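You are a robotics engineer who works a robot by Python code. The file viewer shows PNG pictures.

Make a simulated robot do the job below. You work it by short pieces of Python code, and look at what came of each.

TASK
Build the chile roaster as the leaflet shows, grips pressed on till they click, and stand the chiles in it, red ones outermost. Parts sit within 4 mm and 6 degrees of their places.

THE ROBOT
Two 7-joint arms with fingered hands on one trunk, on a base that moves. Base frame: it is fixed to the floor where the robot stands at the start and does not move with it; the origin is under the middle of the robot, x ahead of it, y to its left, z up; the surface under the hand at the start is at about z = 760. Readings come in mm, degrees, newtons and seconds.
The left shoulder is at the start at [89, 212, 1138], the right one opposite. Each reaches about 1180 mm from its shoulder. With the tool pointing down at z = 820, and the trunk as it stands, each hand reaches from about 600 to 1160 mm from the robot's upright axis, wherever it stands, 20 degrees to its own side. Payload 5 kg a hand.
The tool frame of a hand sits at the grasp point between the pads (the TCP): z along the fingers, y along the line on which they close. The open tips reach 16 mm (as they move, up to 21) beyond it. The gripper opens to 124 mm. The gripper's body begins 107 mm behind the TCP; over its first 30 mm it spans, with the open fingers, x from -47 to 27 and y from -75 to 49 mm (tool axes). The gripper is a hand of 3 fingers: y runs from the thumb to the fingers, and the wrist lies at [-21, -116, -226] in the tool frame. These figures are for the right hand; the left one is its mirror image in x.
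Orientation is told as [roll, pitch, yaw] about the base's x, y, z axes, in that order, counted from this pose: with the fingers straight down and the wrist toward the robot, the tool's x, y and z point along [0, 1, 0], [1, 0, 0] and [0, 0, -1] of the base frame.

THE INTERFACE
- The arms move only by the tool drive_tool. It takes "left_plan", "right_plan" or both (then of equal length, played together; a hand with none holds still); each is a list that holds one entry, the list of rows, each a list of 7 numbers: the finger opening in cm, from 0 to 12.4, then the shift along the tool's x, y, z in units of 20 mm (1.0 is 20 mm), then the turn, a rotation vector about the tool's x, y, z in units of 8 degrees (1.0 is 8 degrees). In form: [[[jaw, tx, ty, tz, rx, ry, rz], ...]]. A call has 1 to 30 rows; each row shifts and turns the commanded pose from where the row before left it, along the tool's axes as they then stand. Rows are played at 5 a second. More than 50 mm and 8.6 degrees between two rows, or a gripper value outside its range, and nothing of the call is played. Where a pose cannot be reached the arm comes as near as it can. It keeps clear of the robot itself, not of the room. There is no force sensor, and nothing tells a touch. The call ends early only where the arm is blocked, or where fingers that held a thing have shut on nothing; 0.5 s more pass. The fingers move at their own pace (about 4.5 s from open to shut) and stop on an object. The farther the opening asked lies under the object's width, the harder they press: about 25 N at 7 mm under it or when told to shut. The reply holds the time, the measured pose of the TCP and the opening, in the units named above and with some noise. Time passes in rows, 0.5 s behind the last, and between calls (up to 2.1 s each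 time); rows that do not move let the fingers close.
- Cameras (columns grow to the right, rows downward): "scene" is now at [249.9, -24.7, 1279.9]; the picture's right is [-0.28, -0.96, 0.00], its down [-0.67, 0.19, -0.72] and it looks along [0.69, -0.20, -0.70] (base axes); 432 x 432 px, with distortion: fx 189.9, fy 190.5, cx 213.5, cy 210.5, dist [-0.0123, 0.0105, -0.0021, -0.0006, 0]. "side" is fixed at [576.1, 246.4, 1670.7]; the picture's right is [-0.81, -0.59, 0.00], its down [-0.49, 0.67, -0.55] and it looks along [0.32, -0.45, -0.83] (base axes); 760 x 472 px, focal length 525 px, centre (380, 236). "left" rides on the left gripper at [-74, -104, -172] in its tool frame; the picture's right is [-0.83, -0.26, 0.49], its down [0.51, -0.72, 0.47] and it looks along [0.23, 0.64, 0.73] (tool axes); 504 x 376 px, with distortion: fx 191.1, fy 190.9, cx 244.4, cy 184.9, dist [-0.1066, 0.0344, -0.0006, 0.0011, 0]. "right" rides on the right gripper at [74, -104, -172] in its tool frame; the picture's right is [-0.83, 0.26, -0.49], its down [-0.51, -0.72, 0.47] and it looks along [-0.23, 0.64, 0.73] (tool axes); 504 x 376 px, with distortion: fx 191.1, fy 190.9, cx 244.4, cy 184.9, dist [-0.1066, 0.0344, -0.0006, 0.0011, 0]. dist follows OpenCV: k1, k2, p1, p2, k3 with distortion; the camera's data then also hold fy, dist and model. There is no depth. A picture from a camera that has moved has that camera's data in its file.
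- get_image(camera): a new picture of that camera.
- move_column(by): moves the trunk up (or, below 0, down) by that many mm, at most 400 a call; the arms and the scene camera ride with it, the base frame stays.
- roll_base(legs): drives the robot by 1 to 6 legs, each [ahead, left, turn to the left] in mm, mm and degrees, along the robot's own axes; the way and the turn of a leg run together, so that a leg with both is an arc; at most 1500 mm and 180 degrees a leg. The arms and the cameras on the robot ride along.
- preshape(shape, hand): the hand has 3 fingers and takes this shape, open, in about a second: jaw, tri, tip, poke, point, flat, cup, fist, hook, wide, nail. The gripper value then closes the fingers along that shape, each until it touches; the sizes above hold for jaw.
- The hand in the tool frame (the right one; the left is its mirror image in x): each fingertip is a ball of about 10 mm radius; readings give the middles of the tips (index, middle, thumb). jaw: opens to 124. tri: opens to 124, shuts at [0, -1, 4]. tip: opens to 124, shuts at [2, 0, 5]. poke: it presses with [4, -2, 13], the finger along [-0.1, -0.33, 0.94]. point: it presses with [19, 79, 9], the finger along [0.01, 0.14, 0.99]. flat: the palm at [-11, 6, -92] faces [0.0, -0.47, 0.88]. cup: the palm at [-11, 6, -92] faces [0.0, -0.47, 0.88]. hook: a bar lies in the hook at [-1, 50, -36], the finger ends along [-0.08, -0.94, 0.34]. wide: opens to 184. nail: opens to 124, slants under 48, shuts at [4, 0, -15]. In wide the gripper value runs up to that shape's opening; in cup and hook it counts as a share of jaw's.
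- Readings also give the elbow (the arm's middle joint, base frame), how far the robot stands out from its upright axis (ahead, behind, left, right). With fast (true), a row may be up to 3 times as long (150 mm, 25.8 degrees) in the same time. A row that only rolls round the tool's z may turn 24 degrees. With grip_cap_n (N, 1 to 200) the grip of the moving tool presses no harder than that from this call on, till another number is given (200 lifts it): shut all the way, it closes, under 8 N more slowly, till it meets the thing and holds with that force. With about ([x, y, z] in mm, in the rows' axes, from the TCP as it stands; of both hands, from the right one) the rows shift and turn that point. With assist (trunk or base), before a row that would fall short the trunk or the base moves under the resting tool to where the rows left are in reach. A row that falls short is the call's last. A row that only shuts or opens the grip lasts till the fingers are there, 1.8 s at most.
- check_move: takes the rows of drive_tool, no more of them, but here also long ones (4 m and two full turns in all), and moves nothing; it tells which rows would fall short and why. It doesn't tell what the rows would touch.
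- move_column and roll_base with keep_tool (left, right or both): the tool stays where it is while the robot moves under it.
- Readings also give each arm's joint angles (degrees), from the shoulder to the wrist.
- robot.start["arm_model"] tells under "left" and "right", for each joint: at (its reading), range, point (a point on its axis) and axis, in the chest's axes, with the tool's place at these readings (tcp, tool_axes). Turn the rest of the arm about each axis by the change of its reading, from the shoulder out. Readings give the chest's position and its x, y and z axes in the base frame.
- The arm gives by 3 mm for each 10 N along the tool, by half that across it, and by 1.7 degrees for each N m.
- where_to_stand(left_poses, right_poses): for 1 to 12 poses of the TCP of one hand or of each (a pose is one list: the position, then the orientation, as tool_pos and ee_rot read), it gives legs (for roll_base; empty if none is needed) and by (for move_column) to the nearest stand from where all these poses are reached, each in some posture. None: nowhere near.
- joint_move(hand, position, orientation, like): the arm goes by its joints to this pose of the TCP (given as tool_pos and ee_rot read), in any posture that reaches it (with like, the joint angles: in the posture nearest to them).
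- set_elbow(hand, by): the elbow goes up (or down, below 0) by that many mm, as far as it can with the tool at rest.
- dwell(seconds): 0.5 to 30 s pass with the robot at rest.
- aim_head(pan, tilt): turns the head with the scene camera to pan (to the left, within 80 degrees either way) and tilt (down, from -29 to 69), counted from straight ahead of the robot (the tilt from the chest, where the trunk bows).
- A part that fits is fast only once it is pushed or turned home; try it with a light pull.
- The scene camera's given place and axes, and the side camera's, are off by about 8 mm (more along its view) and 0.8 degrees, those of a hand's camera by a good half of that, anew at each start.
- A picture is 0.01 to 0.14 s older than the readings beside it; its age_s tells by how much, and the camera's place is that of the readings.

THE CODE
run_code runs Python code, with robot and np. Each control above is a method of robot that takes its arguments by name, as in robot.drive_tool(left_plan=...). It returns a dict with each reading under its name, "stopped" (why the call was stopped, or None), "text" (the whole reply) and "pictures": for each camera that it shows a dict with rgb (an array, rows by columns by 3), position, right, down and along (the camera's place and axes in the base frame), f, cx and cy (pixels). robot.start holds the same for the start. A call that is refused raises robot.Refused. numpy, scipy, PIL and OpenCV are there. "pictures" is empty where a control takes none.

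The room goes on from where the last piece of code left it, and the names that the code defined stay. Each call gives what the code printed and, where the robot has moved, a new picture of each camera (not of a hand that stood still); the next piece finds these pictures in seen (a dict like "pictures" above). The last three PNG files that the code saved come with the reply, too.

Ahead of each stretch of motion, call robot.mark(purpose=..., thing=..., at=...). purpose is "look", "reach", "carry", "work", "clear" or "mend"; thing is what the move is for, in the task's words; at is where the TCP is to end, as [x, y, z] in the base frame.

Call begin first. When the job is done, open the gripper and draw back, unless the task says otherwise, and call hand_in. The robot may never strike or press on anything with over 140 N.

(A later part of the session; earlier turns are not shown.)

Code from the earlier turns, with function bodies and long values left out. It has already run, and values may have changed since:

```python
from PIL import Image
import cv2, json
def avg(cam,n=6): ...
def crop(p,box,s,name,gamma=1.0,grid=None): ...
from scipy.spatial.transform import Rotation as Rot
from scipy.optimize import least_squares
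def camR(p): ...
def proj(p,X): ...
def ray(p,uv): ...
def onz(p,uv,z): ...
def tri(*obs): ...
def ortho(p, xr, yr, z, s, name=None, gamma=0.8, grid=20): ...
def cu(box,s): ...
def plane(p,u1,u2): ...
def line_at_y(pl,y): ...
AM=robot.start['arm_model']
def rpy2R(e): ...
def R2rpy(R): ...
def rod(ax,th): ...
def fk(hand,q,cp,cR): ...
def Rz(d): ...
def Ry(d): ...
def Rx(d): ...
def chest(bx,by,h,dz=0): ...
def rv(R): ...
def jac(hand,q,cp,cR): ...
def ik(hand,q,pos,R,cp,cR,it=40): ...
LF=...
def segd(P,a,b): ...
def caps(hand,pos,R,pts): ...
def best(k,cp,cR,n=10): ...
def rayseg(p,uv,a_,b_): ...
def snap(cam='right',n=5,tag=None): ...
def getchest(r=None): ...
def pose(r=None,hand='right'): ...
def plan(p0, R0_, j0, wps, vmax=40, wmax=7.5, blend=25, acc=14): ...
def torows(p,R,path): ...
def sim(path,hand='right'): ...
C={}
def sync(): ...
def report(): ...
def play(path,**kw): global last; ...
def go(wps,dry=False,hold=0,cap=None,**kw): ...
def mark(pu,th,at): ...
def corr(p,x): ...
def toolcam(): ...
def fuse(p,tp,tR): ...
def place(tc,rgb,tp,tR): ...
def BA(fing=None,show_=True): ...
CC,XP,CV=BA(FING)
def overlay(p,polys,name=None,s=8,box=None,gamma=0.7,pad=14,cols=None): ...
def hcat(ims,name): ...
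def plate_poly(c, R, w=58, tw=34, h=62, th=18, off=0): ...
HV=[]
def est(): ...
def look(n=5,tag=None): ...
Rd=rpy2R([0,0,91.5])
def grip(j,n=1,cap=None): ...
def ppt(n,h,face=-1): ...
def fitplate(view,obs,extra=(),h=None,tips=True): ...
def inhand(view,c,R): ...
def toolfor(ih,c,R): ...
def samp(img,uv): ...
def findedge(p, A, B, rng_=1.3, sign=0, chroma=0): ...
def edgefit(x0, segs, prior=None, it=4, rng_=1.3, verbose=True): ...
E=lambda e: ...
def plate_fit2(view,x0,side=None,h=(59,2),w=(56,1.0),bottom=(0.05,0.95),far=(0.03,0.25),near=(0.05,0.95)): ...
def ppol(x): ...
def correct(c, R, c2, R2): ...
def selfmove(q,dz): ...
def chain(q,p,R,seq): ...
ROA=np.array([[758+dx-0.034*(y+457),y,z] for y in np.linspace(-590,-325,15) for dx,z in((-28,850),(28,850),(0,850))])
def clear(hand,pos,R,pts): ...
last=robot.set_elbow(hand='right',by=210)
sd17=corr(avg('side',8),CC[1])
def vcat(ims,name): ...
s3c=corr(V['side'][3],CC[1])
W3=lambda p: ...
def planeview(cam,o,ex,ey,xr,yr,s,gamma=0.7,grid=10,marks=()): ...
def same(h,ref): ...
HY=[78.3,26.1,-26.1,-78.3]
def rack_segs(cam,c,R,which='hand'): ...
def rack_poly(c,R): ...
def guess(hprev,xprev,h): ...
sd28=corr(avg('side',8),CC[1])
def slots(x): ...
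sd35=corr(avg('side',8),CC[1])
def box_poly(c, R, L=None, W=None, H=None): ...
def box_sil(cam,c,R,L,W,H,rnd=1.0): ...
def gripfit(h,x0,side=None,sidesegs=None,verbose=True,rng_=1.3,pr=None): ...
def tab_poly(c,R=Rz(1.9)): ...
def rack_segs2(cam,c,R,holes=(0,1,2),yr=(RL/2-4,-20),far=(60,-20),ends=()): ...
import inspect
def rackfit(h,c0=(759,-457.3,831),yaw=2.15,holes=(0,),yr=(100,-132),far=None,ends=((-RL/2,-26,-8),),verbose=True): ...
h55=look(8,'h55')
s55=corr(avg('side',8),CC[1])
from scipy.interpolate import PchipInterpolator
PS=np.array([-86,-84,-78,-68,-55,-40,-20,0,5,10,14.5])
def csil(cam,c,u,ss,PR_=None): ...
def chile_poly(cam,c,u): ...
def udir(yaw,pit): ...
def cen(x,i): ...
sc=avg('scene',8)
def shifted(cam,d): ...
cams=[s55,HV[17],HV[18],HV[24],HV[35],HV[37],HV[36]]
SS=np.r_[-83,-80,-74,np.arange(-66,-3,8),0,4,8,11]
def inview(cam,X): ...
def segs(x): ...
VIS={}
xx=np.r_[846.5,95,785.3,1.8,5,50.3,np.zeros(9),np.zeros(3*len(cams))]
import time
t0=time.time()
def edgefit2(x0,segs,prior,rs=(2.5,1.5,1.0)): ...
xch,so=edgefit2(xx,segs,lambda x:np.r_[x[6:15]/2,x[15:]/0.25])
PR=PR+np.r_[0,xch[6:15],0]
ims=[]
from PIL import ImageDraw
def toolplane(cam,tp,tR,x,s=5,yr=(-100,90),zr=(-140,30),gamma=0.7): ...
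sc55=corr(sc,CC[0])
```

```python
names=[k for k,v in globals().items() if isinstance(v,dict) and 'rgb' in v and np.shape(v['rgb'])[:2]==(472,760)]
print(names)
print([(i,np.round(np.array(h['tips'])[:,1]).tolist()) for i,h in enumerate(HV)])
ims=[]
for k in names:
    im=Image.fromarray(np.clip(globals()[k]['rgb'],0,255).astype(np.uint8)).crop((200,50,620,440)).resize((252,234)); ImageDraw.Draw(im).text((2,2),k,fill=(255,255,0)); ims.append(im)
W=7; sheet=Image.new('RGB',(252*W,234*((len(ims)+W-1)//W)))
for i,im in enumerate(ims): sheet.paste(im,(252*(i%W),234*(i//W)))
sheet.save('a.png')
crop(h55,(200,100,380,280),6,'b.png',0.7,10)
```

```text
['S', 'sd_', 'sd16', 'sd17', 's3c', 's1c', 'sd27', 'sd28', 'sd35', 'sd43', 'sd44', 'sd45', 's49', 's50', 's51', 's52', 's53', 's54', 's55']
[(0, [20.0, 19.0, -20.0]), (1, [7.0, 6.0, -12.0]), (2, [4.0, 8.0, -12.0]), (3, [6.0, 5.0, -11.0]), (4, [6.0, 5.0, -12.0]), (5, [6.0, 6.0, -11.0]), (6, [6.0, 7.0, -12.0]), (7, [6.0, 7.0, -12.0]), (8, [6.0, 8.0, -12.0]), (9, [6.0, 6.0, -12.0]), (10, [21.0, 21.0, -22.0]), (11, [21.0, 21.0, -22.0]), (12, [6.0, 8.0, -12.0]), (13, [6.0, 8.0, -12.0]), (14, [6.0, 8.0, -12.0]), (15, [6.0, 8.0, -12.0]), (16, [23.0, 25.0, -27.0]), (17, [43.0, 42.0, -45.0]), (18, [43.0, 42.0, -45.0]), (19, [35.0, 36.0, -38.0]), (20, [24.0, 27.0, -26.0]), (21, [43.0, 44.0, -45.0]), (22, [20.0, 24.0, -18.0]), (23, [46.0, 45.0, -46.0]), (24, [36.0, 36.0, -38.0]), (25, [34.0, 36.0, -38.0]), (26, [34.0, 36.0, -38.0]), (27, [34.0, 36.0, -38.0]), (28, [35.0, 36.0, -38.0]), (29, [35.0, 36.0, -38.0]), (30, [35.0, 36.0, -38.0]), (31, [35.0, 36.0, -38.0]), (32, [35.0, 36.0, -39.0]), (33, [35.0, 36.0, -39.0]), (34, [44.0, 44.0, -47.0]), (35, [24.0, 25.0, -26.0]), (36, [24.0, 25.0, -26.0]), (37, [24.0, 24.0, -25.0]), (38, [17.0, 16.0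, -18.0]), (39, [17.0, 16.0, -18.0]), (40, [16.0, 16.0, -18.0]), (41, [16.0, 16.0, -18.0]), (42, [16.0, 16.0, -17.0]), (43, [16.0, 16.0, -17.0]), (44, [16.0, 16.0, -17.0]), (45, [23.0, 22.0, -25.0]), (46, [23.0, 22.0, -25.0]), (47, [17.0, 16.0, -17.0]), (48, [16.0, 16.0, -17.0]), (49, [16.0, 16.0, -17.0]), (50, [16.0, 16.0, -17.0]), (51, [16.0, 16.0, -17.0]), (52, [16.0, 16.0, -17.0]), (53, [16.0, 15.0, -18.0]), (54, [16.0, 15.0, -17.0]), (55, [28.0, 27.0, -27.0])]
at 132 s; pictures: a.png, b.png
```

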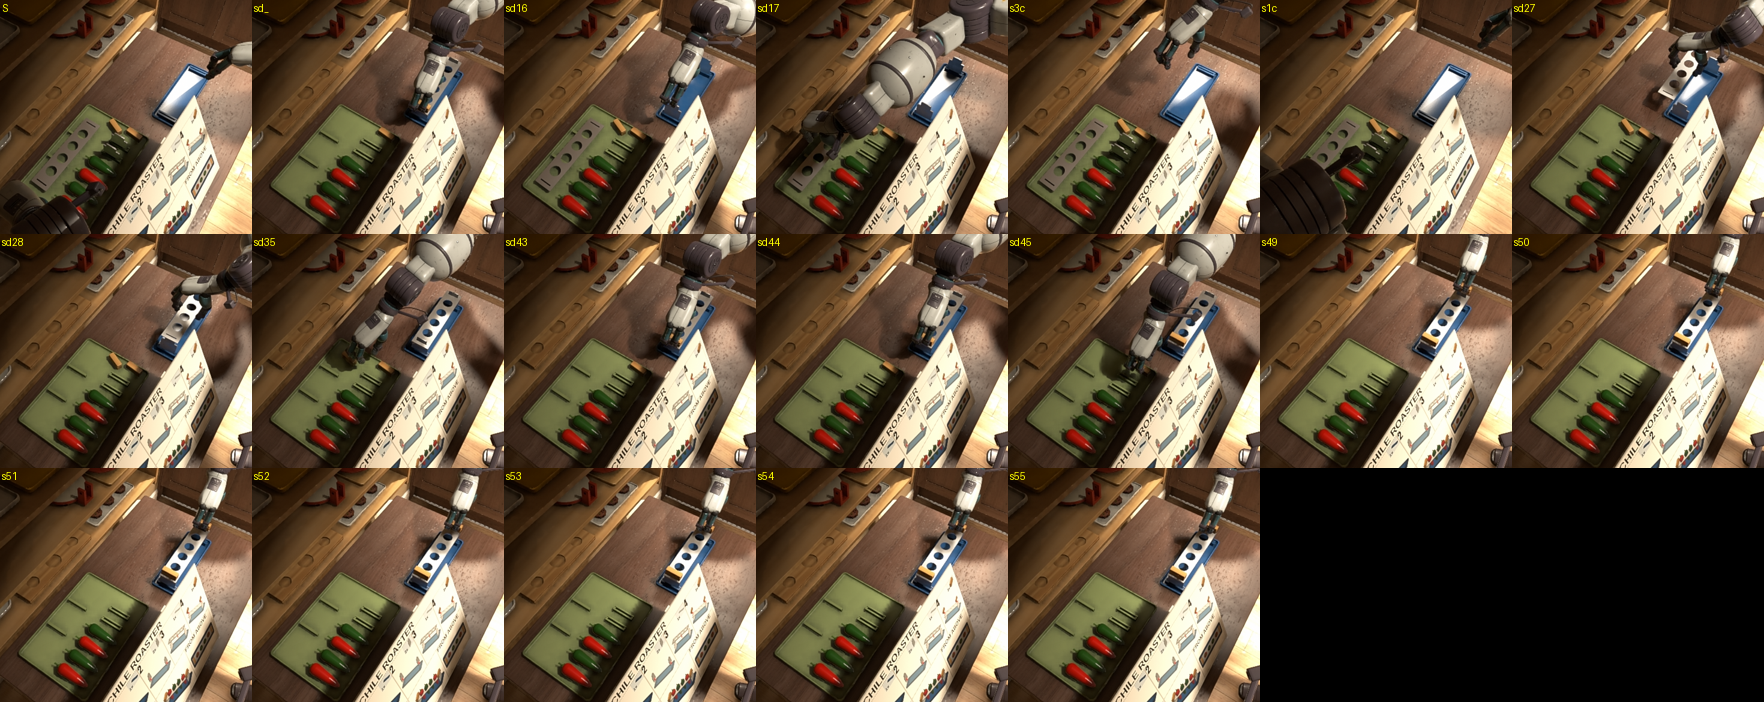

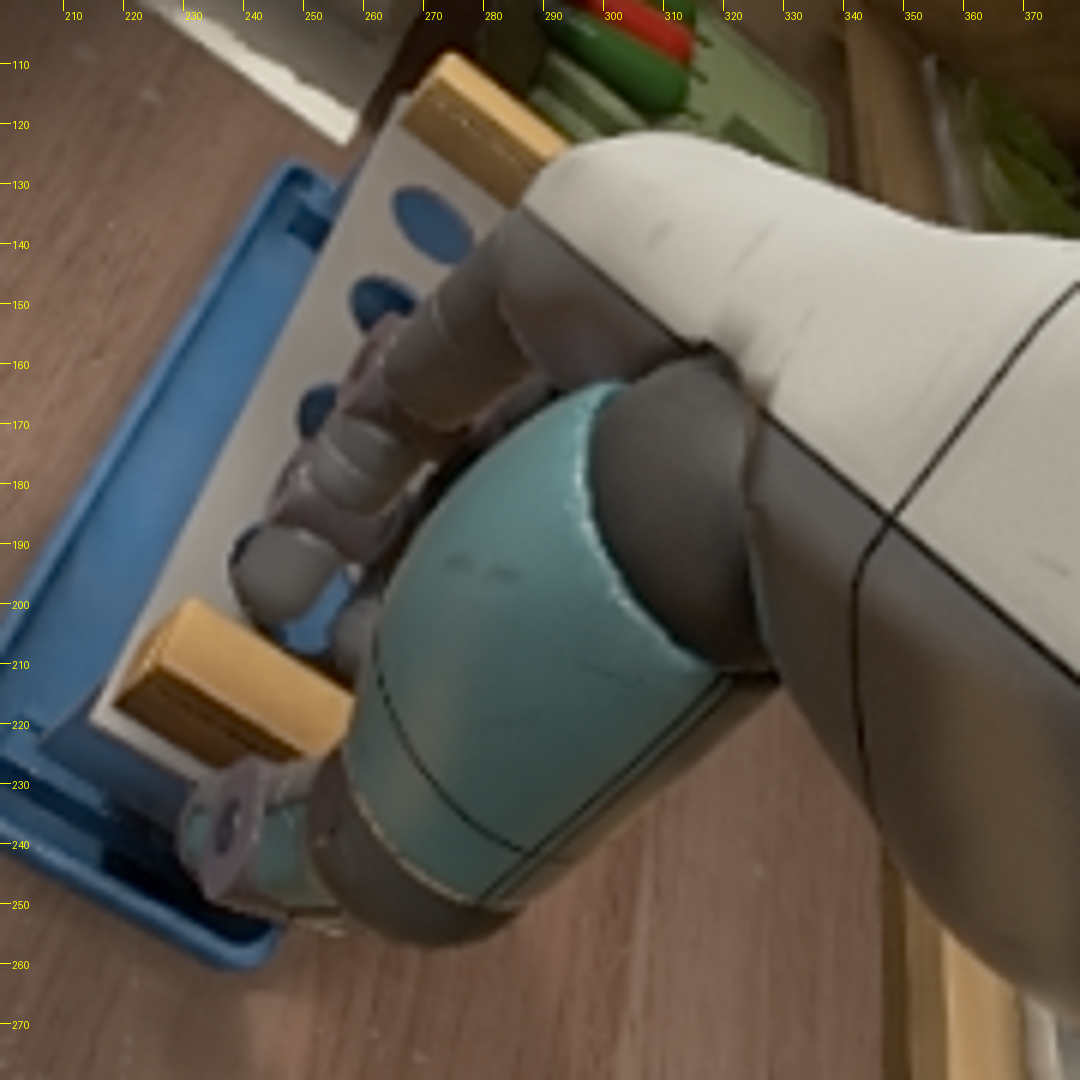

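```python
ims=[]
for sd,i in ((sd17,17),(sd28,28),(sd35,35)):
    h=HV[i]; v=h['tR'].T@(sd['position']-h['tp']); print(i,v/np.linalg.norm(v))
    im=toolplane(sd,h['tp'],h['tR'],8,s=4,yr=(-90,80),zr=(-120,30),gamma=0.45); d=ImageDraw.Draw(im)
    for t in h['tips']:
        t=np.array(t); t2=t+(v-t)*(8-t[0])/(v[0]-t[0]); d.ellipse([(t2[1]+90-10)*4,(t2[2]+120-10)*4,(t2[1]+90+10)*4,(t2[2]+120+10)*4],outline=(255,0,255))
    ims.append(im)
hcat(ims,'a.png')
crop(s3c,(440,60,560,180),9,'b.png',0.55)
c=proj(sc55,h55['tp']); crop(sc55,(int(c[0])-30,int(c[1])-50,int(c[0])+50,int(c[1])+25),14,'c.png',0.55,5)
```

```text
17 [ 0.31 -0.37 -0.88]
28 [ 0.64 -0.13 -0.76]
35 [ 0.44  0.34 -0.83]
at 132 s; pictures: b.png, c.png
```

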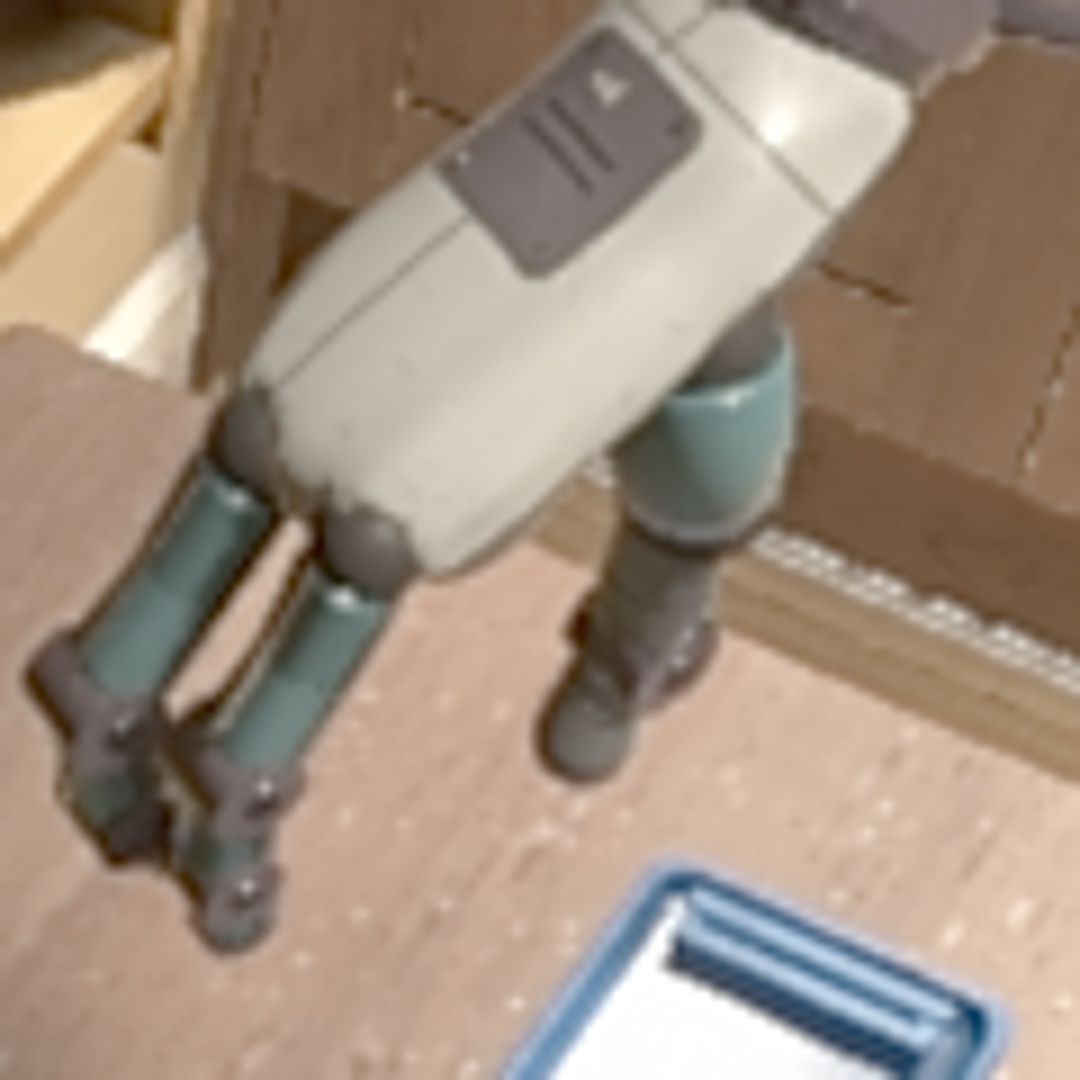

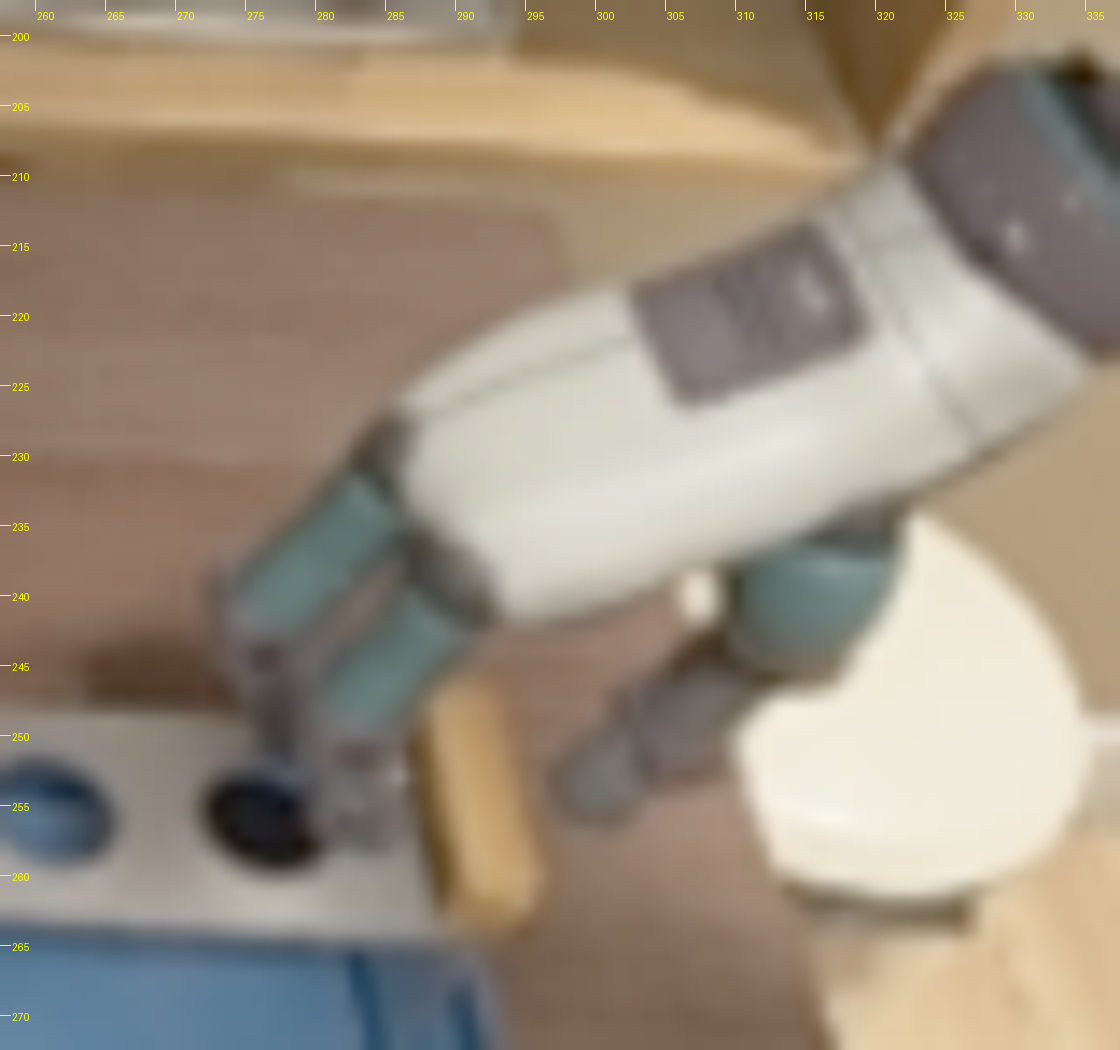

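```python
def t2(*obs):
    A=np.zeros((3,3)); b=np.zeros(3)
    for cam,uv in obs:
        d=ray(cam,*uv) if len(inspect.signature(ray).parameters)==3 else ray(cam,uv)
        d=np.ravel(d[1] if isinstance(d,tuple) else d); d=d/np.linalg.norm(d); M=np.eye(3)-np.outer(d,d); A+=M; b+=M@cam['position']
    X=np.linalg.solve(A,b); return h55['tR'].T@(X-h55['tp']),[np.round(proj(c,X)-uv,1) for c,uv in obs]
print('iPIP screw',t2((h55,(262,159)),(sc55,(282.8,251.5))))
print('iPIP',t2((h55,(267,164)),(s55,(540,149.5))))
print('iDIP',t2((h55,(254.5,184)),(s55,(537.5,155))))
print('thumb tip',proj(sc55,h55['tp']+h55['tR']@np.array(h55['tips'][2])),'grip',proj(sc55,np.array([764,-579,856.5])),'index tip',proj(sc55,h55['tp']+h55['tR']@np.array(h55['tips'][0])))
def circ(cam,c,r):
    v=cam['position']-c; v/=np.linalg.norm(v); a=np.cross(v,[0.3,0.5,0.8]); a/=np.linalg.norm(a); b=np.cross(v,a); th=np.linspace(0,2*np.pi,25)
    return c+r*(np.cos(th)[:,None]*a+np.sin(th)[:,None]*b)
HM=[((8.5,27.5,5),10),((9,41,-8),11.5),((9,48,-36),12.5),((8,24,-85),14),((-16,27,5),10),((-16,43,-8),11.5),((-17,52,-38),12.5),((-20,26,-90),14),((0.5,-27,3),10),((0,-35,-12),12),((0,-42,-48),15),((0,-35,-100),18)]
ims=[]
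for cam,s_ in ((h55,5),(s55,9),(sc55,11)):
    ims.append(overlay(cam,[circ(cam,h55['tp']+h55['tR']@np.array(c),r) for c,r in HM],None,s=s_,pad=8,gamma=0.55))
hcat(ims,'a.png')
```

```text
iPIP screw (array([ 32.01,  39.58, -45.41]), [array([-8.1, -0.6]), array([-0.6, -2.8])])
iPIP (array([ 13.16,  49.11, -40.87]), [array([0.1, 0.1]), array([0., 0.])])
iDIP (array([ 10.23,  37.68, -12.71]), [array([-0.3, -0.2]), array([-0.2, -0.1])])
thumb tip [295.9  249.17] grip [288.5  248.17] index tip [280.49 251.35]
at 132 s; pictures: a.png
```

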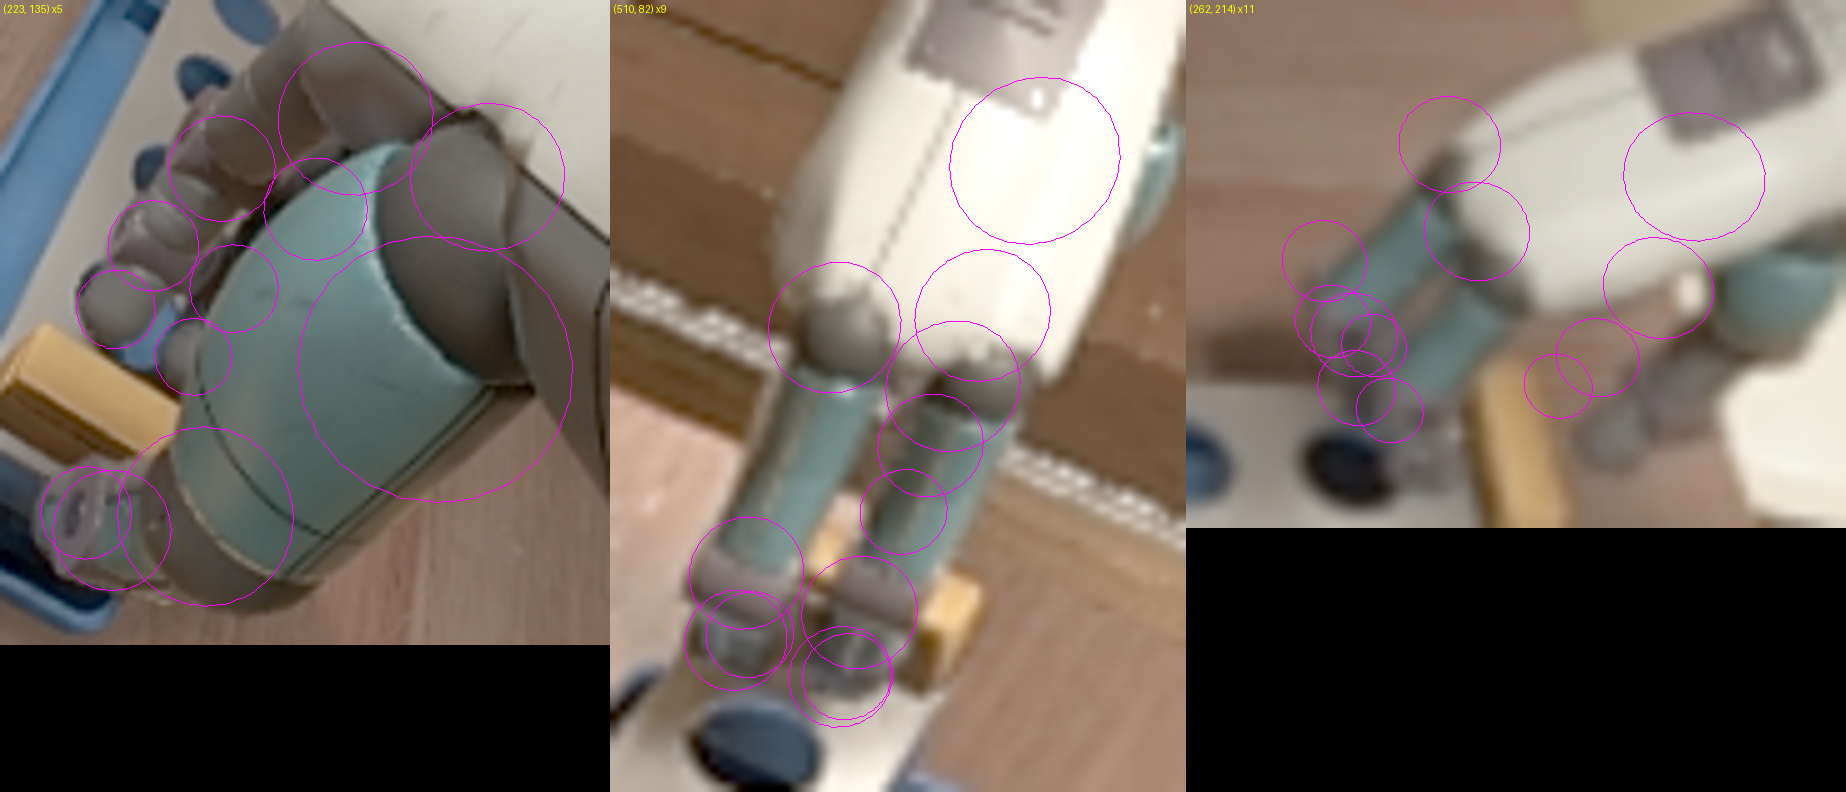

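```python
cp,cR=getchest(); q=np.array(last['right_joint angles'])
fr=PchipInterpolator(PS,PR)
def handpts(op=33):
    d=(op-34)/2
    ch={'index':[((8.5,27.5+d,5),10),((10,38.5+.8*d,-12),11),((12,49+.5*d,-40),12.5),((12,30,-82),15)],
        'middle':[((-16,27+d,5),10),((-16,40+.8*d,-11),11),((-17,52+.5*d,-40),12.5),((-19,28,-88),15)],
        'thumb':[((0.5,-27-d,3),10),((1,-39.5-.8*d,-20),12),((3,-48-.5*d,-48),15),((5,-47,-72),19),((5,-42,-100),19)],
        'palm':[((12,25,-88),16),((8,-20,-122),19),((-2,-60,-152),24)],
        'palm2':[((-19,25,-92),17),((-20,-20,-125),20),((-22,-60,-155),24)],
        'cuff':[((-14,-72,-168),38),((-21,-116,-226),58)],
        'cam':[((10,-80,-175),8),((77,-112,-181),8),((77,-112,-181),22)]}
    P=[];r=[];N=[]
    for k,L in ch.items():
        for (a,ra),(b,rb) in zip(L[:-1],L[1:]):
            for t in np.linspace(0,1,9): P.append(np.array(a)*(1-t)+np.array(b)*t); r.append(ra*(1-t)+rb*t); N.append(k)
    return np.array(P),np.array(r),N
def dbox(P,c,R,h):
    L=abs((P-c)@R)-h; return np.linalg.norm(np.maximum(L,0),axis=1)+np.minimum(L.max(1),0)
_s=np.r_[np.linspace(-85,14.5,100),np.linspace(16,33,10)]; _r=np.r_[fr(_s[:100]),8,np.full(9,2.7)]
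def dchile(P,c,u):
    a=(P-c)@u; rr=np.linalg.norm(P-c-a[:,None]*u,axis=1); return np.hypot(a[:,None]-_s,np.maximum(rr[:,None]-_r,0)).min(1)
RC=np.array([759.2,-456.8,831.]); RR=Rz(2.15); HOLE=[RC+RR@[0,y,0] for y in HY]; print(np.round(HOLE,1))
EZ=np.array([0,0,1.])
def roaclear(p,R,op,seated):
    P,r,N=handpts(op); P=P@R.T+p; out=[]
    obs={'rack':dbox(P,RC-[0,0,1.5],RR,[29,135.5,1.5]),'gripL':dbox(P,RC+RR@[0,122.4,12.8],RR,[26.3,8.6,12.8]),'gripR':dbox(P,RC+RR@[0,-122.4,12.8],RR,[26.3,8.6,12.8]),
         'plateR':dbox(P,RC+RR@[0,-122.4,-33],RR,[35,2,31]),'base':dbox(P,RC+[0,0,-61],RR,[56,150,8]),'table':P[:,2]-763}
    for i in seated: obs['ch%d'%i]=dchile(P,HOLE[i]+[0,0,21],EZ)
    for k,d in obs.items():
        d=d-r; i=d.argmin(); out.append((round(float(d[i]),1),N[i]+'-'+k))
    return sorted(out)
Rd0=rpy2R([0,0,90])
def placepose(k,tau,phi,up=11,sm=2,hm=5):
    # chile's widest point in the tool frame
    ut=np.array([-np.cos(np.radians(tau)),0,-np.sin(np.radians(tau))]); nt=np.array([-np.sin(np.radians(tau)),0,np.cos(np.radians(tau))])
    A=np.array([0,0,4.])+hm*nt; W=A+ut*((np.array([-16,0,5])-A)@ut-sm)
    R=Rz(phi)@Ry(-90+tau)@Rd0
    return HOLE[k]+[0,0,21+up]-R@W,R
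for k,tau in ((0,8),(0,12),(1,12),(1,16),(2,20),(2,25),(3,25),(3,30)):
    print('hole',k+1,'tau',tau)
    for phi in (15,30,45,60,75,92):
        p,R=placepose(k,tau,phi); qq=q.copy(); p0,R0=C['p'],C['R']
        for p1,R1,j in plan(p0,R0,0,[(np.array([820,-300,920.]),Rd,0),(p+[0,0,70],R,0),(p,R,0)]): qq,e,pts=ik('right',qq,p1,R1,cp,cR)
        print('   phi',phi,p.round(),roaclear(p,R,40,range(k))[:2],qq.round(),round(e,1),pts[3].round())
```

```text
[[ 756.3 -378.6  831. ]
 [ 758.2 -430.7  831. ]
 [ 760.2 -482.9  831. ]
 [ 762.1 -535.   831. ]]
hole 1 tau 8
   phi 15 [ 748. -381.  850.] [(-8.6, 'index-gripL'), (-0.4, 'index-rack')] [ 57.  69. -86. 133. -65. -43.  29.] 0.1 [ 573. -953. 1085.]
   phi 30 [ 749. -383.  850.] [(-0.3, 'index-rack'), (0.1, 'index-gripL')] [ 31.  71. -52. 128. -95. -18.  56.] 0.2 [ 512. -987. 1078.]
   phi 45 [ 750. -385.  850.] [(-0.3, 'index-rack'), (2.9, 'cam-base')] [ 33.  73. -49. 122.  15.  20. -52.] 0.1 [ 519. -990. 1094.]
   phi 60 [ 752. -386.  850.] [(-9.2, 'cuff-gripR'), (-7.5, 'cam-rack')] [  14.   49.   -9.  114.  128.  -51. -172.] 0.3 [ 417. -934.  940.]
   phi 75 [ 754. -387.  850.] [(-9.3, 'cuff-gripR'), (-1.6, 'cam-rack')] [  23.   47.  -11.  106.  128.  -72. -172.] 0.3 [ 458. -900.  921.]
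   phi 92 [ 757. -388.  850.] [(-0.1, 'index-rack'), (13.8, 'cam-table')] [  34.   42.  -14.   96.  126.  -93. -172.] 0.3 [ 509. -846.  902.]
hole 1 tau 12
   phi 15 [ 748. -381.  850.] [(-8.5, 'index-gripL'), (0.0, 'index-rack')] [ 59.  70. -85. 134. -58. -41.  26.] 0.1 [ 575. -956. 1093.]
   phi 30 [ 749. -383.  850.] [(0.0, 'index-rack'), (0.4, 'index-gripL')] [ 31.  72. -50. 130. -84. -14.  49.] 0.1 [ 512. -989. 1082.]
   phi 45 [ 750. -385.  850.] [(0.0, 'index-rack'), (6.3, 'middle-gripL')] [ 59.  77. -78. 123.  34.  19. -65.] 0.1 [ 560. -983. 1142.]
   phi 60 [ 752. -386.  850.] [(-7.8, 'cam-gripR'), (-0.9, 'cam-rack')] [  18.   58.  -17.  116.  133.  -45. -172.] 0.3 [ 457. -961.  990.]
   phi 75 [ 754. -387.  850.] [(-3.0, 'cam-gripR'), (0.2, 'index-rack')] [  27.   54.  -19.  107.  132.  -65. -172.] 0.3 [ 490. -928.  967.]
   phi 92 [ 757. -387.  850.] [(0.1, 'index-rack'), (27.3, 'middle-gripL')] [  37.   48.  -22.   97.  129.  -88. -172.] 0.3 [ 533. -874.  940.]
hole 2 tau 12
   phi 15 [ 750. -433.  850.] [(-0.2, 'middle-ch0'), (0.0, 'index-rack')] [ 58.  77. -86. 134. -67. -40.  37.] 0.1 [ 553. -986. 1136.]
   phi 30 [ 751. -435.  850.] [(0.0, 'index-rack'), (4.8, 'middle-ch0')] [  35.   80.  -59.  129. -102.  -21.   70.] 0.2 [  519. -1008.  1148.]
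   phi 45 [ 752. -437.  850.] [(0.0, 'index-rack'), (11.5, 'middle-ch0')] [ 112.   79. -138.  122.   48.   31.  -77.] 0.1 [ 587. -980. 1222.]
   phi 60 [ 754. -438.  850.] [(0.0, 'index-rack'), (3.2, 'palm-gripR')] [   9.   55.   -4.  115.  132.  -53. -172.] 0.3 [ 413. -969.  981.]
   phi 75 [ 756. -439.  850.] [(-5.3, 'palm-gripR'), (0.2, 'index-rack')] [  20.   52.   -8.  106.  131.  -73. -172.] 0.3 [ 454. -937.  958.]
   phi 92 [ 759. -440.  850.] [(-4.8, 'palm-gripR'), (0.1, 'index-rack')] [  32.   47.  -12.   97.  128.  -95. -172.] 0.3 [ 505. -885.  932.]
hole 2 tau 16
   phi 15 [ 750. -433.  851.] [(-0.7, 'middle-ch0'), (0.4, 'index-rack')] [ 59.  78. -86. 135. -61. -37.  35.] 0.1 [ 554. -988. 1145.]
   phi 30 [ 751. -435.  851.] [(0.4, 'index-rack'), (4.0, 'middle-ch0')] [ 37.  81. -59. 130. -96. -17.  68.] 0.2 [  522. -1009.  1157.]
   phi 45 [ 752. -437.  851.] [(0.4, 'index-rack'), (10.5, 'middle-ch0')] [   2.   65.   -8.  124.  137.  -26. -172.] 0.2 [  424. -1007.  1049.]
   phi 60 [ 754. -438.  851.] [(0.5, 'index-rack'), (11.4, 'palm-gripR')] [  11.   63.  -11.  116.  136.  -47. -172.] 0.3 [ 448. -990. 1030.]
   phi 75 [ 756. -439.  851.] [(0.6, 'index-rack'), (3.9, 'palm-gripR')] [  23.   60.  -15.  108.  134.  -67. -172.] 0.3 [ 483. -960. 1004.]
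   phi 92 [ 759. -440.  851.] [(0.6, 'index-rack'), (4.4, 'palm-gripR')] [  35.   53.  -20.   98.  130.  -89. -172.] 0.3 [ 527. -909.  970.]
hole 3 tau 20
   phi 15 [ 752. -485.  852.] [(-1.1, 'middle-ch1'), (1.0, 'index-rack')] [ 66.  85. -93. 136. -66. -33.  46.] 0.1 [  530. -1012.  1198.]
   phi 30 [ 753. -487.  852.] [(1.0, 'index-rack'), (3.2, 'middle-ch1')] [  82.   89. -106.  130. -108.  -20.   86.] 0.1 [  520. -1020.  1222.]
   phi 45 [ 754. -489.  852.] [(-4.2, 'thumb-gripR'), (1.0, 'index-rack')] [ 158.  107. -147.  127.  154.  -28. -172.] 208.5 [  417. -1045.  1150.]
   phi 60 [ 756. -490.  852.] [(-4.5, 'thumb-gripR'), (1.0, 'index-rack')] [   3.   67.   -2.  115.  139.  -51. -172.] 0.2 [  438. -1012.  1069.]
   phi 75 [ 758. -491.  852.] [(-4.2, 'thumb-gripR'), (1.2, 'index-rack')] [  17.   64.  -10.  107.  136.  -70. -172.] 0.3 [ 474. -985. 1039.]
   phi 92 [ 760. -492.  852.] [(-2.5, 'index-gripR'), (1.1, 'index-rack')] [  32.   58.  -17.   98.  131.  -92. -172.] 0.3 [ 517. -937.  997.]
hole 3 tau 25
   phi 15 [ 752. -485.  853.] [(-1.5, 'middle-ch1'), (1.8, 'index-rack')] [ 70.  87. -95. 137. -57. -28.  42.] 0.1 [  528. -1014.  1207.]
   phi 30 [ 753. -487.  853.] [(1.8, 'index-rack'), (2.3, 'middle-ch1')] [ 125.   89. -147.  131.   74.   15.  -91.] 0.2 [  521. -1020.  1231.]
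   phi 45 [ 754. -489.  853.] [(1.8, 'index-rack'), (2.4, 'thumb-gripR')] [ 131.   90. -147.  125.  164.  -19. -172.] 91.1 [  514. -1023.  1232.]
   phi 60 [ 756. -490.  853.] [(1.8, 'index-rack'), (1.9, 'thumb-gripR')] [   7.   76.  -10.  116.  144.  -45. -172.] 0.3 [  478. -1021.  1127.]
   phi 75 [ 758. -491.  853.] [(2.0, 'index-rack'), (2.7, 'thumb-gripR')] [  25.   72.  -22.  108.  140.  -64. -172.] 0.3 [ 508. -997. 1097.]
   phi 92 [ 760. -492.  853.] [(1.9, 'index-rack'), (4.6, 'index-gripR')] [  39.   65.  -28.  100.  134.  -86. -172.] 0.3 [ 543. -955. 1050.]
hole 4 tau 25
   phi 15 [ 754. -537.  853.] [(-12.1, 'thumb-gripR'), (-1.5, 'middle-ch2')] [  92.   93. -118.  135.  -72.  -25.   57.] 0.2 [  489. -1034.  1238.]
   phi 30 [ 755. -539.  853.] [(-12.3, 'thumb-gripR'), (1.8, 'index-rack')] [ 60.  95. -84. 129.  53.  19. -71.] 0.1 [  492. -1034.  1260.]
   phi 45 [ 756. -541.  853.] [(-12.1, 'thumb-gripR'), (1.8, 'index-rack')] [ 148.  104. -147.  122.  156.  -32. -172.] 101.7 [  425. -1049.  1179.]
   phi 60 [ 758. -543.  853.] [(-11.2, 'thumb-gripR'), (1.8, 'index-rack')] [ 136.   91. -147.  114.  164.  -45. -172.] 91.6 [  507. -1026.  1231.]
   phi 75 [ 760. -543.  853.] [(-6.1, 'thumb-gripR'), (2.0, 'index-rack')] [  11.   69.   -5.  106.  138.  -72. -172.] 0.3 [  470. -1007.  1081.]
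   phi 92 [ 762. -544.  853.] [(1.9, 'index-rack'), (5.5, 'thumb-gripR')] [  28.   63.  -14.   98.  131.  -94. -172.] 0.3 [ 510. -963. 1030.]
hole 4 tau 30
   phi 15 [ 754. -537.  854.] [(-11.5, 'thumb-gripR'), (-1.9, 'middle-ch2')] [ 109.   95. -131.  136.  -60.  -18.   50.] 0.0 [  476. -1039.  1234.]
   phi 30 [ 755. -539.  854.] [(-11.5, 'thumb-gripR'), (1.5, 'middle-ch2')] [ 139.  102. -147.  130.  157.  -11. -172.] 48.3 [  426. -1051.  1196.]
   phi 45 [ 756. -541.  854.] [(-10.4, 'thumb-gripR'), (2.8, 'index-rack')] [ 140.   98. -147.  122.  157.  -29. -172.] 30.6 [  457. -1044.  1208.]
   phi 60 [ 758. -542.  854.] [(-9.2, 'thumb-gripR'), (2.8, 'index-rack')] [ 107.   91. -118.  115.  161.  -44. -172.] 63.3 [  512. -1025.  1235.]
   phi 75 [ 760. -543.  854.] [(-4.6, 'thumb-gripR'), (3.0, 'index-rack')] [  29.   82.  -31.  108.  147.  -64. -172.] 24.3 [  520. -1013.  1173.]
   phi 92 [ 762. -544.  854.] [(2.9, 'index-rack'), (6.6, 'index-gripR')] [  36.   70.  -26.  100.  134.  -88. -172.] 0.5 [ 535. -977. 1084.]
at 132 s; pictures: none, as the robot has not moved
```

```python
CH=[cen(xch,i)+[0,-0.7,0.8] for i in range(4)]; RCH=Rz(2.2)@Ry(-4.8); UCH=RCH[:,0]; FLOOR=767.3
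RT_=Rz(2.2)
def trayobs(P,present):
    o={'floor':P[:,2]-FLOOR,'rim':dbox(P,CH[0]*[1,1,0]+RT_@[0,34.5,0]+[0,0,770],RT_,[200,0.5,6.5])-2,'holder':dbox(P,np.array([820,-103,774.]),RT_,[38,6.5,7])}
    for i in range(4):
        for sg in (1,-1): o['rib%d%+d'%(i,sg)]=dbox(P,CH[i]*[1,1,0]+RT_@[-18,15.5*sg,0]+[0,0,FLOOR+2],RT_,[11,1.5,2])
    for i in present: o['ch%d'%i]=dchile(P,CH[i],UCH)
    return o
def trayclear(p,R,op,present):
    P,r,N=handpts(op); P=P@R.T+p; out=[]
    for k,d in trayobs(P,present).items():
        d=d-r
        for n in set(N):
            out.append((round(float(d[np.array(N)==n].min()),1),n+'-'+k))
    return sorted(out)
def pickpose(i,tau,rho,h,lat=0,sm=2,c=None):
    # h: height of the pinch centre over the axis
    Rl=Rx(-rho)@Ry(tau)@Rd0; m=Rl@np.array([-16,0,1.]); A=np.array([sm-m[0],0,0])+Rx(-rho)@np.array([0,lat,h])
    R=RCH@Rl; return (CH[i] if c is None else c)+RCH@A-R@[0,0,4],R
def angles(i,p,R,op):
    P,r,N=handpts(op); T=(P[[0,27,54]]@R.T+p-CH[i])@RCH
    return T[:,0].round(1),np.degrees(np.arctan2(T[:,2],abs(T[:,1]))).round(0)
from scipy.optimize import brentq
def contact(i,tau,rho,h,sm):
    lat=0;op=30
    for _ in range(4):
        p,R=pickpose(i,tau,rho,h,lat,sm); P,r,N=handpts(op); d=dchile(P@R.T+p,CH[i],UCH)-r; df=(2*d[:27].min()+d[27:54].min())/3; dt=d[54:90].min()
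        op-=df+dt; lat+=(dt-df)/2
    return lat,op
for i,pres,taus,rhos in ((0,[1],(5,8,12),(0,3,6,9)),(1,[2],(15,20,25),(4,8,12,16)),(3,[2],(12,18,25),(-10,-15,-20,-25)),(2,[],(25,30),(-5,0))):
    for tau in taus:
        for rho in rhos:
            for h in np.arange(-4,16,0.5):
                lat,op=contact(i,tau,rho,h,2); p,R=pickpose(i,tau,rho,h,lat); cl=trayclear(p,R,op,pres)
                if cl[0][0]>-0.3: break
            s_,an=angles(i,p,R,op); print(i,'tau',tau,'rho',rho,'h',h,'op',round(op,1),'lat',round(lat,1),s_,an,'off',round(((2*an[0]+an[1])/3+an[2])/2,1),cl[:2])
```

```text
0 tau 5 rho 0 h 9.0 op 29.4 lat 0.1 [-22.4   2.  -14.3] [19. 15. 22.] off 19.8 [(0.1, 'thumb-ch1'), (5.1, 'index-rim')]
0 tau 5 rho 3 h 7.0 op 30.7 lat -0.0 [-22.4   2.  -14.3] [12.  7. 21.] off 15.7 [(-0.1, 'thumb-ch1'), (1.8, 'index-rim')]
0 tau 5 rho 6 h 6.5 op 31.0 lat -0.0 [-22.4   2.  -14.3] [ 8.  3. 22.] off 14.2 [(0.1, 'index-rim'), (0.6, 'middle-rim')]
0 tau 5 rho 9 h 7.5 op 30.4 lat 0.0 [-22.4   2.  -14.3] [ 7.  2. 28.] off 16.7 [(-0.2, 'index-rim'), (0.3, 'middle-rim')]
0 tau 8 rho 0 h 9.0 op 29.4 lat 0.0 [-22.3   2.  -14.1] [20. 13. 22.] off 19.8 [(0.1, 'thumb-ch1'), (4.6, 'middle-rim')]
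0 tau 8 rho 3 h 7.0 op 30.7 lat -0.0 [-22.3   2.  -14.1] [13.  6. 21.] off 15.8 [(-0.2, 'thumb-ch1'), (1.5, 'middle-rim')]
0 tau 8 rho 6 h 6.5 op 31.0 lat -0.1 [-22.3   2.  -14.1] [ 8.  1. 22.] off 13.8 [(0.0, 'middle-rim'), (0.5, 'index-rim')]
0 tau 8 rho 9 h 7.5 op 30.4 lat -0.0 [-22.3   2.  -14.1] [ 8.  1. 28.] off 16.8 [(-0.2, 'middle-rim'), (0.1, 'index-rim')]
0 tau 12 rho 0 h 9.0 op 29.4 lat 0.0 [-22.    2.  -13.7] [21. 11. 22.] off 19.8 [(-0.1, 'thumb-ch1'), (3.7, 'middle-rim')]
0 tau 12 rho 3 h 7.5 op 30.4 lat -0.1 [-22.    2.  -13.7] [15.  4. 22.] off 16.7 [(0.1, 'thumb-ch1'), (1.2, 'middle-rim')]
0 tau 12 rho 6 h 7.0 op 30.7 lat -0.1 [-22.    2.  -13.7] [11.  0. 24.] off 15.7 [(-0.2, 'middle-rim'), (1.0, 'thumb-ch1')]
0 tau 12 rho 9 h 8.5 op 29.8 lat -0.0 [-22.    2.  -13.7] [11.  1. 30.] off 18.8 [(-0.0, 'middle-rim'), (1.5, 'index-rim')]
1 tau 15 rho 4 h 7.0 op 30.7 lat -0.1 [-21.7   2.  -13.4] [14.  0. 22.] off 15.7 [(0.1, 'thumb-ch2'), (7.4, 'middle-floor')]
1 tau 15 rho 8 h 4.5 op 31.8 lat -0.2 [-21.7   2.  -13.4] [ 4. -9. 20.] off 9.8 [(-0.2, 'thumb-ch2'), (3.1, 'middle-floor')]
1 tau 15 rho 12 h 3.0 op 32.2 lat -0.3 [-21.7   2.  -13.4] [ -3. -17.  21.] off 6.7 [(-0.2, 'middle-floor'), (0.2, 'thumb-ch2')]
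1 tau 15 rho 16 h 5.0 op 31.6 lat -0.2 [-21.7   2.  -13.4] [ -3. -16.  29.] off 10.8 [(0.1, 'middle-floor'), (1.9, 'index-rib0-1')]
1 tau 20 rho 4 h 7.0 op 30.6 lat -0.2 [-21.    2.  -12.8] [15. -3. 22.] off 15.5 [(-0.2, 'thumb-ch2'), (6.1, 'middle-floor')]
1 tau 20 rho 8 h 5.0 op 31.6 lat -0.3 [-21.    2.  -12.8] [  7. -11.  21.] off 11.0 [(-0.0, 'thumb-ch2'), (2.3, 'middle-floor')]
1 tau 20 rho 12 h 4.5 op 31.8 lat -0.3 [-21.    2.  -12.8] [  2. -16.  24.] off 10.0 [(0.1, 'middle-floor'), (1.2, 'thumb-ch2')]
1 tau 20 rho 16 h 6.0 op 31.1 lat -0.2 [-21.    2.  -12.8] [  1. -17.  31.] off 13.0 [(-0.1, 'middle-floor'), (3.3, 'index-rib0-1')]
1 tau 25 rho 4 h 7.5 op 30.3 lat -0.3 [-20.2   2.  -12.1] [18. -4. 23.] off 16.8 [(0.0, 'thumb-ch2'), (5.3, 'middle-floor')]
1 tau 25 rho 8 h 5.0 op 31.5 lat -0.4 [-20.2   2.  -12.1] [  9. -14.  21.] off 11.2 [(-0.2, 'thumb-ch2'), (1.1, 'middle-floor')]
1 tau 25 rho 12 h 5.5 op 31.3 lat -0.4 [-20.2   2.  -12.1] [  6. -17.  26.] off 12.2 [(-0.1, 'middle-floor'), (1.8, 'thumb-ch2')]
1 tau 25 rho 16 h 7.5 op 30.3 lat -0.3 [-20.2   2.  -12.1] [  6. -16.  35.] off 16.8 [(0.2, 'middle-floor'), (3.3, 'middle-rib1+1')]
3 tau 12 rho -10 h 9.5 op 29.0 lat 0.0 [-22.    2.  -13.7] [32. 22. 13.] off 20.8 [(0.2, 'middle-ch2'), (5.0, 'index-ch2')]
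3 tau 12 rho -15 h 6.5 op 30.9 lat -0.1 [-22.    2.  -13.7] [31. 20.  2.] off 14.7 [(-0.2, 'middle-ch2'), (0.9, 'thumb-holder')]
3 tau 12 rho -20 h 8.5 op 29.8 lat -0.0 [-22.    2.  -13.7] [40. 30.  1.] off 18.8 [(-0.1, 'thumb-holder'), (3.3, 'middle-ch2')]
3 tau 12 rho -25 h 11.5 op 27.3 lat 0.1 [-22.    2.  -13.7] [52. 42.  3.] off 25.8 [(-0.1, 'thumb-holder'), (6.5, 'thumb-rib3-1')]
3 tau 18 rho -10 h 10.5 op 28.2 lat -0.0 [-21.3   2.  -13.1] [36. 21. 16.] off 23.5 [(0.0, 'middle-ch2'), (6.5, 'index-ch2')]
3 tau 18 rho -15 h 8.0 op 30.0 lat -0.1 [-21.3   2.  -13.1] [36. 20.  5.] off 17.8 [(-0.0, 'middle-ch2'), (2.0, 'thumb-holder')]
3 tau 18 rho -20 h 8.5 op 29.7 lat -0.1 [-21.3   2.  -13.1] [42. 26.  1.] off 18.8 [(-0.1, 'thumb-holder'), (2.3, 'middle-ch2')]
3 tau 18 rho -25 h 11.5 op 27.2 lat 0.0 [-21.3   2.  -13.1] [54. 38.  3.] off 25.8 [(-0.2, 'thumb-holder'), (6.6, 'thumb-rib3-1')]
3 tau 25 rho -10 h 11.5 op 27.2 lat -0.1 [-20.2   2.  -12.1] [41. 19. 18.] off 25.8 [(-0.2, 'middle-ch2'), (7.5, 'thumb-holder')]
3 tau 25 rho -15 h 9.5 op 28.9 lat -0.2 [-20.2   2.  -12.1] [41. 19.  8.] off 20.8 [(0.2, 'middle-ch2'), (3.2, 'thumb-holder')]
3 tau 25 rho -20 h 9.0 op 29.3 lat -0.2 [-20.2   2.  -12.1] [45. 23.  2.] off 19.8 [(0.2, 'thumb-holder'), (1.6, 'middle-ch2')]
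3 tau 25 rho -25 h 12.0 op 26.7 lat -0.1 [-20.2   2.  -12.1] [57. 36.  4.] off 27.0 [(0.2, 'thumb-holder'), (6.3, 'middle-ch2')]
2 tau 25 rho -5 h -2.0 op 32.4 lat -0.6 [-20.2   2.  -12.1] [  7. -16.  -7.] off -3.8 [(-0.1, 'middle-floor'), (1.0, 'thumb-rib3+1')]
2 tau 25 rho 0 h 0.5 op 32.5 lat -0.5 [-20.2   2.  -12.1] [  7. -16.   3.] off 1.2 [(0.1, 'middle-floor'), (3.6, 'middle-rib1-1')]
2 tau 30 rho -5 h -0.5 op 32.5 lat -0.7 [-19.2   2.  -11.3] [ 11. -15.  -4.] off -0.8 [(0.2, 'middle-floor'), (2.1, 'thumb-rib3+1')]
2 tau 30 rho 0 h 1.5 op 32.4 lat -0.6 [-19.2   2.  -11.3] [ 11. -16.   6.] off 4.0 [(-0.1, 'middle-floor'), (3.6, 'middle-rib1-1')]
at 132 s; pictures: none, as the robot has not moved
```

```python
print(ROA.shape,ROA.min(0),ROA.max(0),LF.min(0),LF.max(0))
m=AM['right']; TA=np.array(m['tool_axes']); print('j7 axis in tool',TA@np.array(m['axis'][6]))
def placefrom(i,pk,k,phi,up):
    p,R=pk; W=R.T@(CH[i]-p); Rl=R.T@RCH
    Rc=Rz(phi)@Ry(-90); R2=Rc@Rl.T; return HOLE[k]+[0,0,21+up]-R2@W,R2
PK={0:pickpose(0,8,6,6,0,1),3:pickpose(3,14,-15,6.5,0,1),1:pickpose(1,25,8,5,-0.4,1),2:pickpose(2,28,-3,1,-0.6,1)}
up_=lambda P,d:(P[0]+d,P[1])
def seqA(ph=(45,50,92,92),via=30):
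    s=[]
    s.append(('to ch0',[(C['p']+[0,0,40],C['R']),([840,-300,915],Ry(8)@Rd),(PK[0][0]+[10,-40,70],Ry(4)@PK[0][1]),up_(PK[0],[0,0,30]),PK[0]]))
    rho={0:6,3:-15,1:8,2:-3}; order=[0,3,1,2]
    for k,i in enumerate(order):
        pl=lambda phi,up:placefrom(i,PK[i],k,phi+rho[i],up)
        mid=Rot.from_matrix(PK[i][1])*Rot.from_rotvec(0.3*Rot.from_matrix(PK[i][1].T@pl(via if k==0 else ph[k],0)[1]).as_rotvec())
        w=[up_(PK[i],[0,0,50]),([900,-230,920],mid.as_matrix())]
        if k==0: w.append(([830,-400,940],pl(via,0)[1]))
        s.append(('carry%d'%i,w+[pl(ph[k],85)])); s.append(('  down',[pl(ph[k],13)]))
        if k<3:
            n=order[k+1]; s.append(('to ch%d'%n,[pl(ph[k],70),([880,-300,930],(Rot.from_matrix(PK[n][1])*Rot.from_rotvec(0.4*Rot.from_matrix(PK[n][1].T@pl(ph[k],0)[1]).as_rotvec())).as_matrix()),up_(PK[n],[0,0,50]),PK[n]]))
    return s
for dz in (0,):
    chain(q,C['p'],C['R'],seqA())
print(R2rpy(placefrom(0,PK[0],0,51,13)[1]),R2rpy(placepose(0,8,45)[1]))
```

```text
(45, 3) [ 725.51 -590.    850.  ] [ 790.52 -325.    850.  ] [ 515. -280.  760.] [ 678.  152. 1037.]
j7 axis in tool [0.  0.6 0.8]
   to ch0 49 fore-leaf mg 23 err 0.1 [100.   3. -92.  56.  91. -50. -20.] [ 734. -408. 1121.]
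   carry0 10 cam-roaster mg 15 err 0.3 [  8.  62. -10. 129. -48.  22.  12.] [ 433. -991. 1023.]
     down 8 cam-table mg 15 err 0.1 [  8.  54. -12. 122. -49.  27.   5.] [ 403. -966.  973.]
   to ch3 10 cam-roaster mg 16 err 0.2 [ 87.  29. -80.  80. -75.  40. 141.] [ 745. -629. 1054.]
   carry3 38 cam-roaster mg 17 err 0.3 [  4.  82. -12. 127.  -9.  25. -17.] [  491. -1026.  1171.]
     down 25 wrist-roaster mg 18 err 0.2 [ 12.  74. -22. 121. -18.  28. -16.] [  478. -1014.  1106.]
   to ch1 32 wrist-roaster mg 14 err 0.2 [ 95.   4. -81.  49. -80.  64. 153.] [ 729. -423. 1088.]
   carry1 5 fore-shelf mg 16 err 0.1 [ 53.  75. -44. 105. -36.  81.   7.] [ 566. -977. 1135.]
     down 65 wrist-roaster mg 34 err 0.0 [ 51.  71. -46. 100. -39.  81.   2.] [ 568. -964. 1101.]
   to ch2 10 fore-shelf mg 25 err 0.1 [ 91.  15. -80.  59. -70.  58. 145.] [ 744. -510. 1064.]
   carry2 -14 fore-shelf mg 25 err 0.1 [ 53.  79. -45. 104. -35.  84.   5.] [ 553. -994. 1168.]
     down 79 cam-table mg 32 err 0.0 [ 50.  75. -48.  99. -38.  83.   0.] [ 559. -981. 1132.]
[ 30.7  -80.53  14.28] [ 30.7  -80.53  14.28]
at 132 s; pictures: none, as the robot has not moved
```

```python
A0=pickpose(0,8,6,6.5,2.0,1)
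hov=A0[0]+[0,0,26]
wps=[(C['p']+[0,0,38],C['R'],34),(np.array([835,-300,905.]),Ry(5)@Rd,34),(A0[0]+[6,-45,62],Ry(2)@A0[1],34),(hov,A0[1],34)]
path=plan(C['p'],C['R'],C['j'],wps,vmax=44,blend=18)
sim(path)
print([ (np.round(p).tolist(),roaclear(p,R,34,[])[0],trayclear(p,R,34,[0,1,2,3])[0]) for p,R,j in path[:6]+path[-4:]])
print(robot.check_move(right_plan=[torows(C['p'],C['R'],path)])['text'])
```

```text
sim rows 20 clear 59 fore-leaf margin 23 err 0.1 q [101.   4. -90.  58.  90. -52. -18.] elbow [ 739. -411. 1131.]
[([763.0, -577.0, 863.0], (7.2, 'thumb-gripR'), (80.9, 'index-floor')), ([763.0, -577.0, 884.0], (19.6, 'thumb-gripR'), (102.0, 'index-floor')), ([770.0, -550.0, 894.0], (24.8, 'thumb-gripR'), (111.7, 'middle-floor')), ([781.0, -508.0, 896.0], (40.2, 'thumb-gripR'), (113.4, 'middle-floor')), ([792.0, -466.0, 898.0], (52.1, 'index-rack'), (115.0, 'middle-floor')), ([803.0, -425.0, 900.0], (54.4, 'index-rack'), (116.6, 'middle-floor')), ([837.0, 44.0, 856.0], (74.0, 'middle-table'), (39.7, 'middle-ch0')), ([834.0, 74.0, 838.0], (56.2, 'middle-table'), (17.7, 'middle-ch0')), ([832.0, 91.0, 824.0], (42.7, 'middle-table'), (11.2, 'middle-ch0')), ([831.0, 97.0, 819.0], (37.7, 'middle-table'), (11.7, 'middle-ch0'))]
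every row is in reach
right fingertips at the last pose, as now bent (base frame): [[822.0, 123.0, 812.0], [846.0, 123.0, 811.0], [832.0, 68.0, 819.0]]
at 132 s; pictures: scene, side
```

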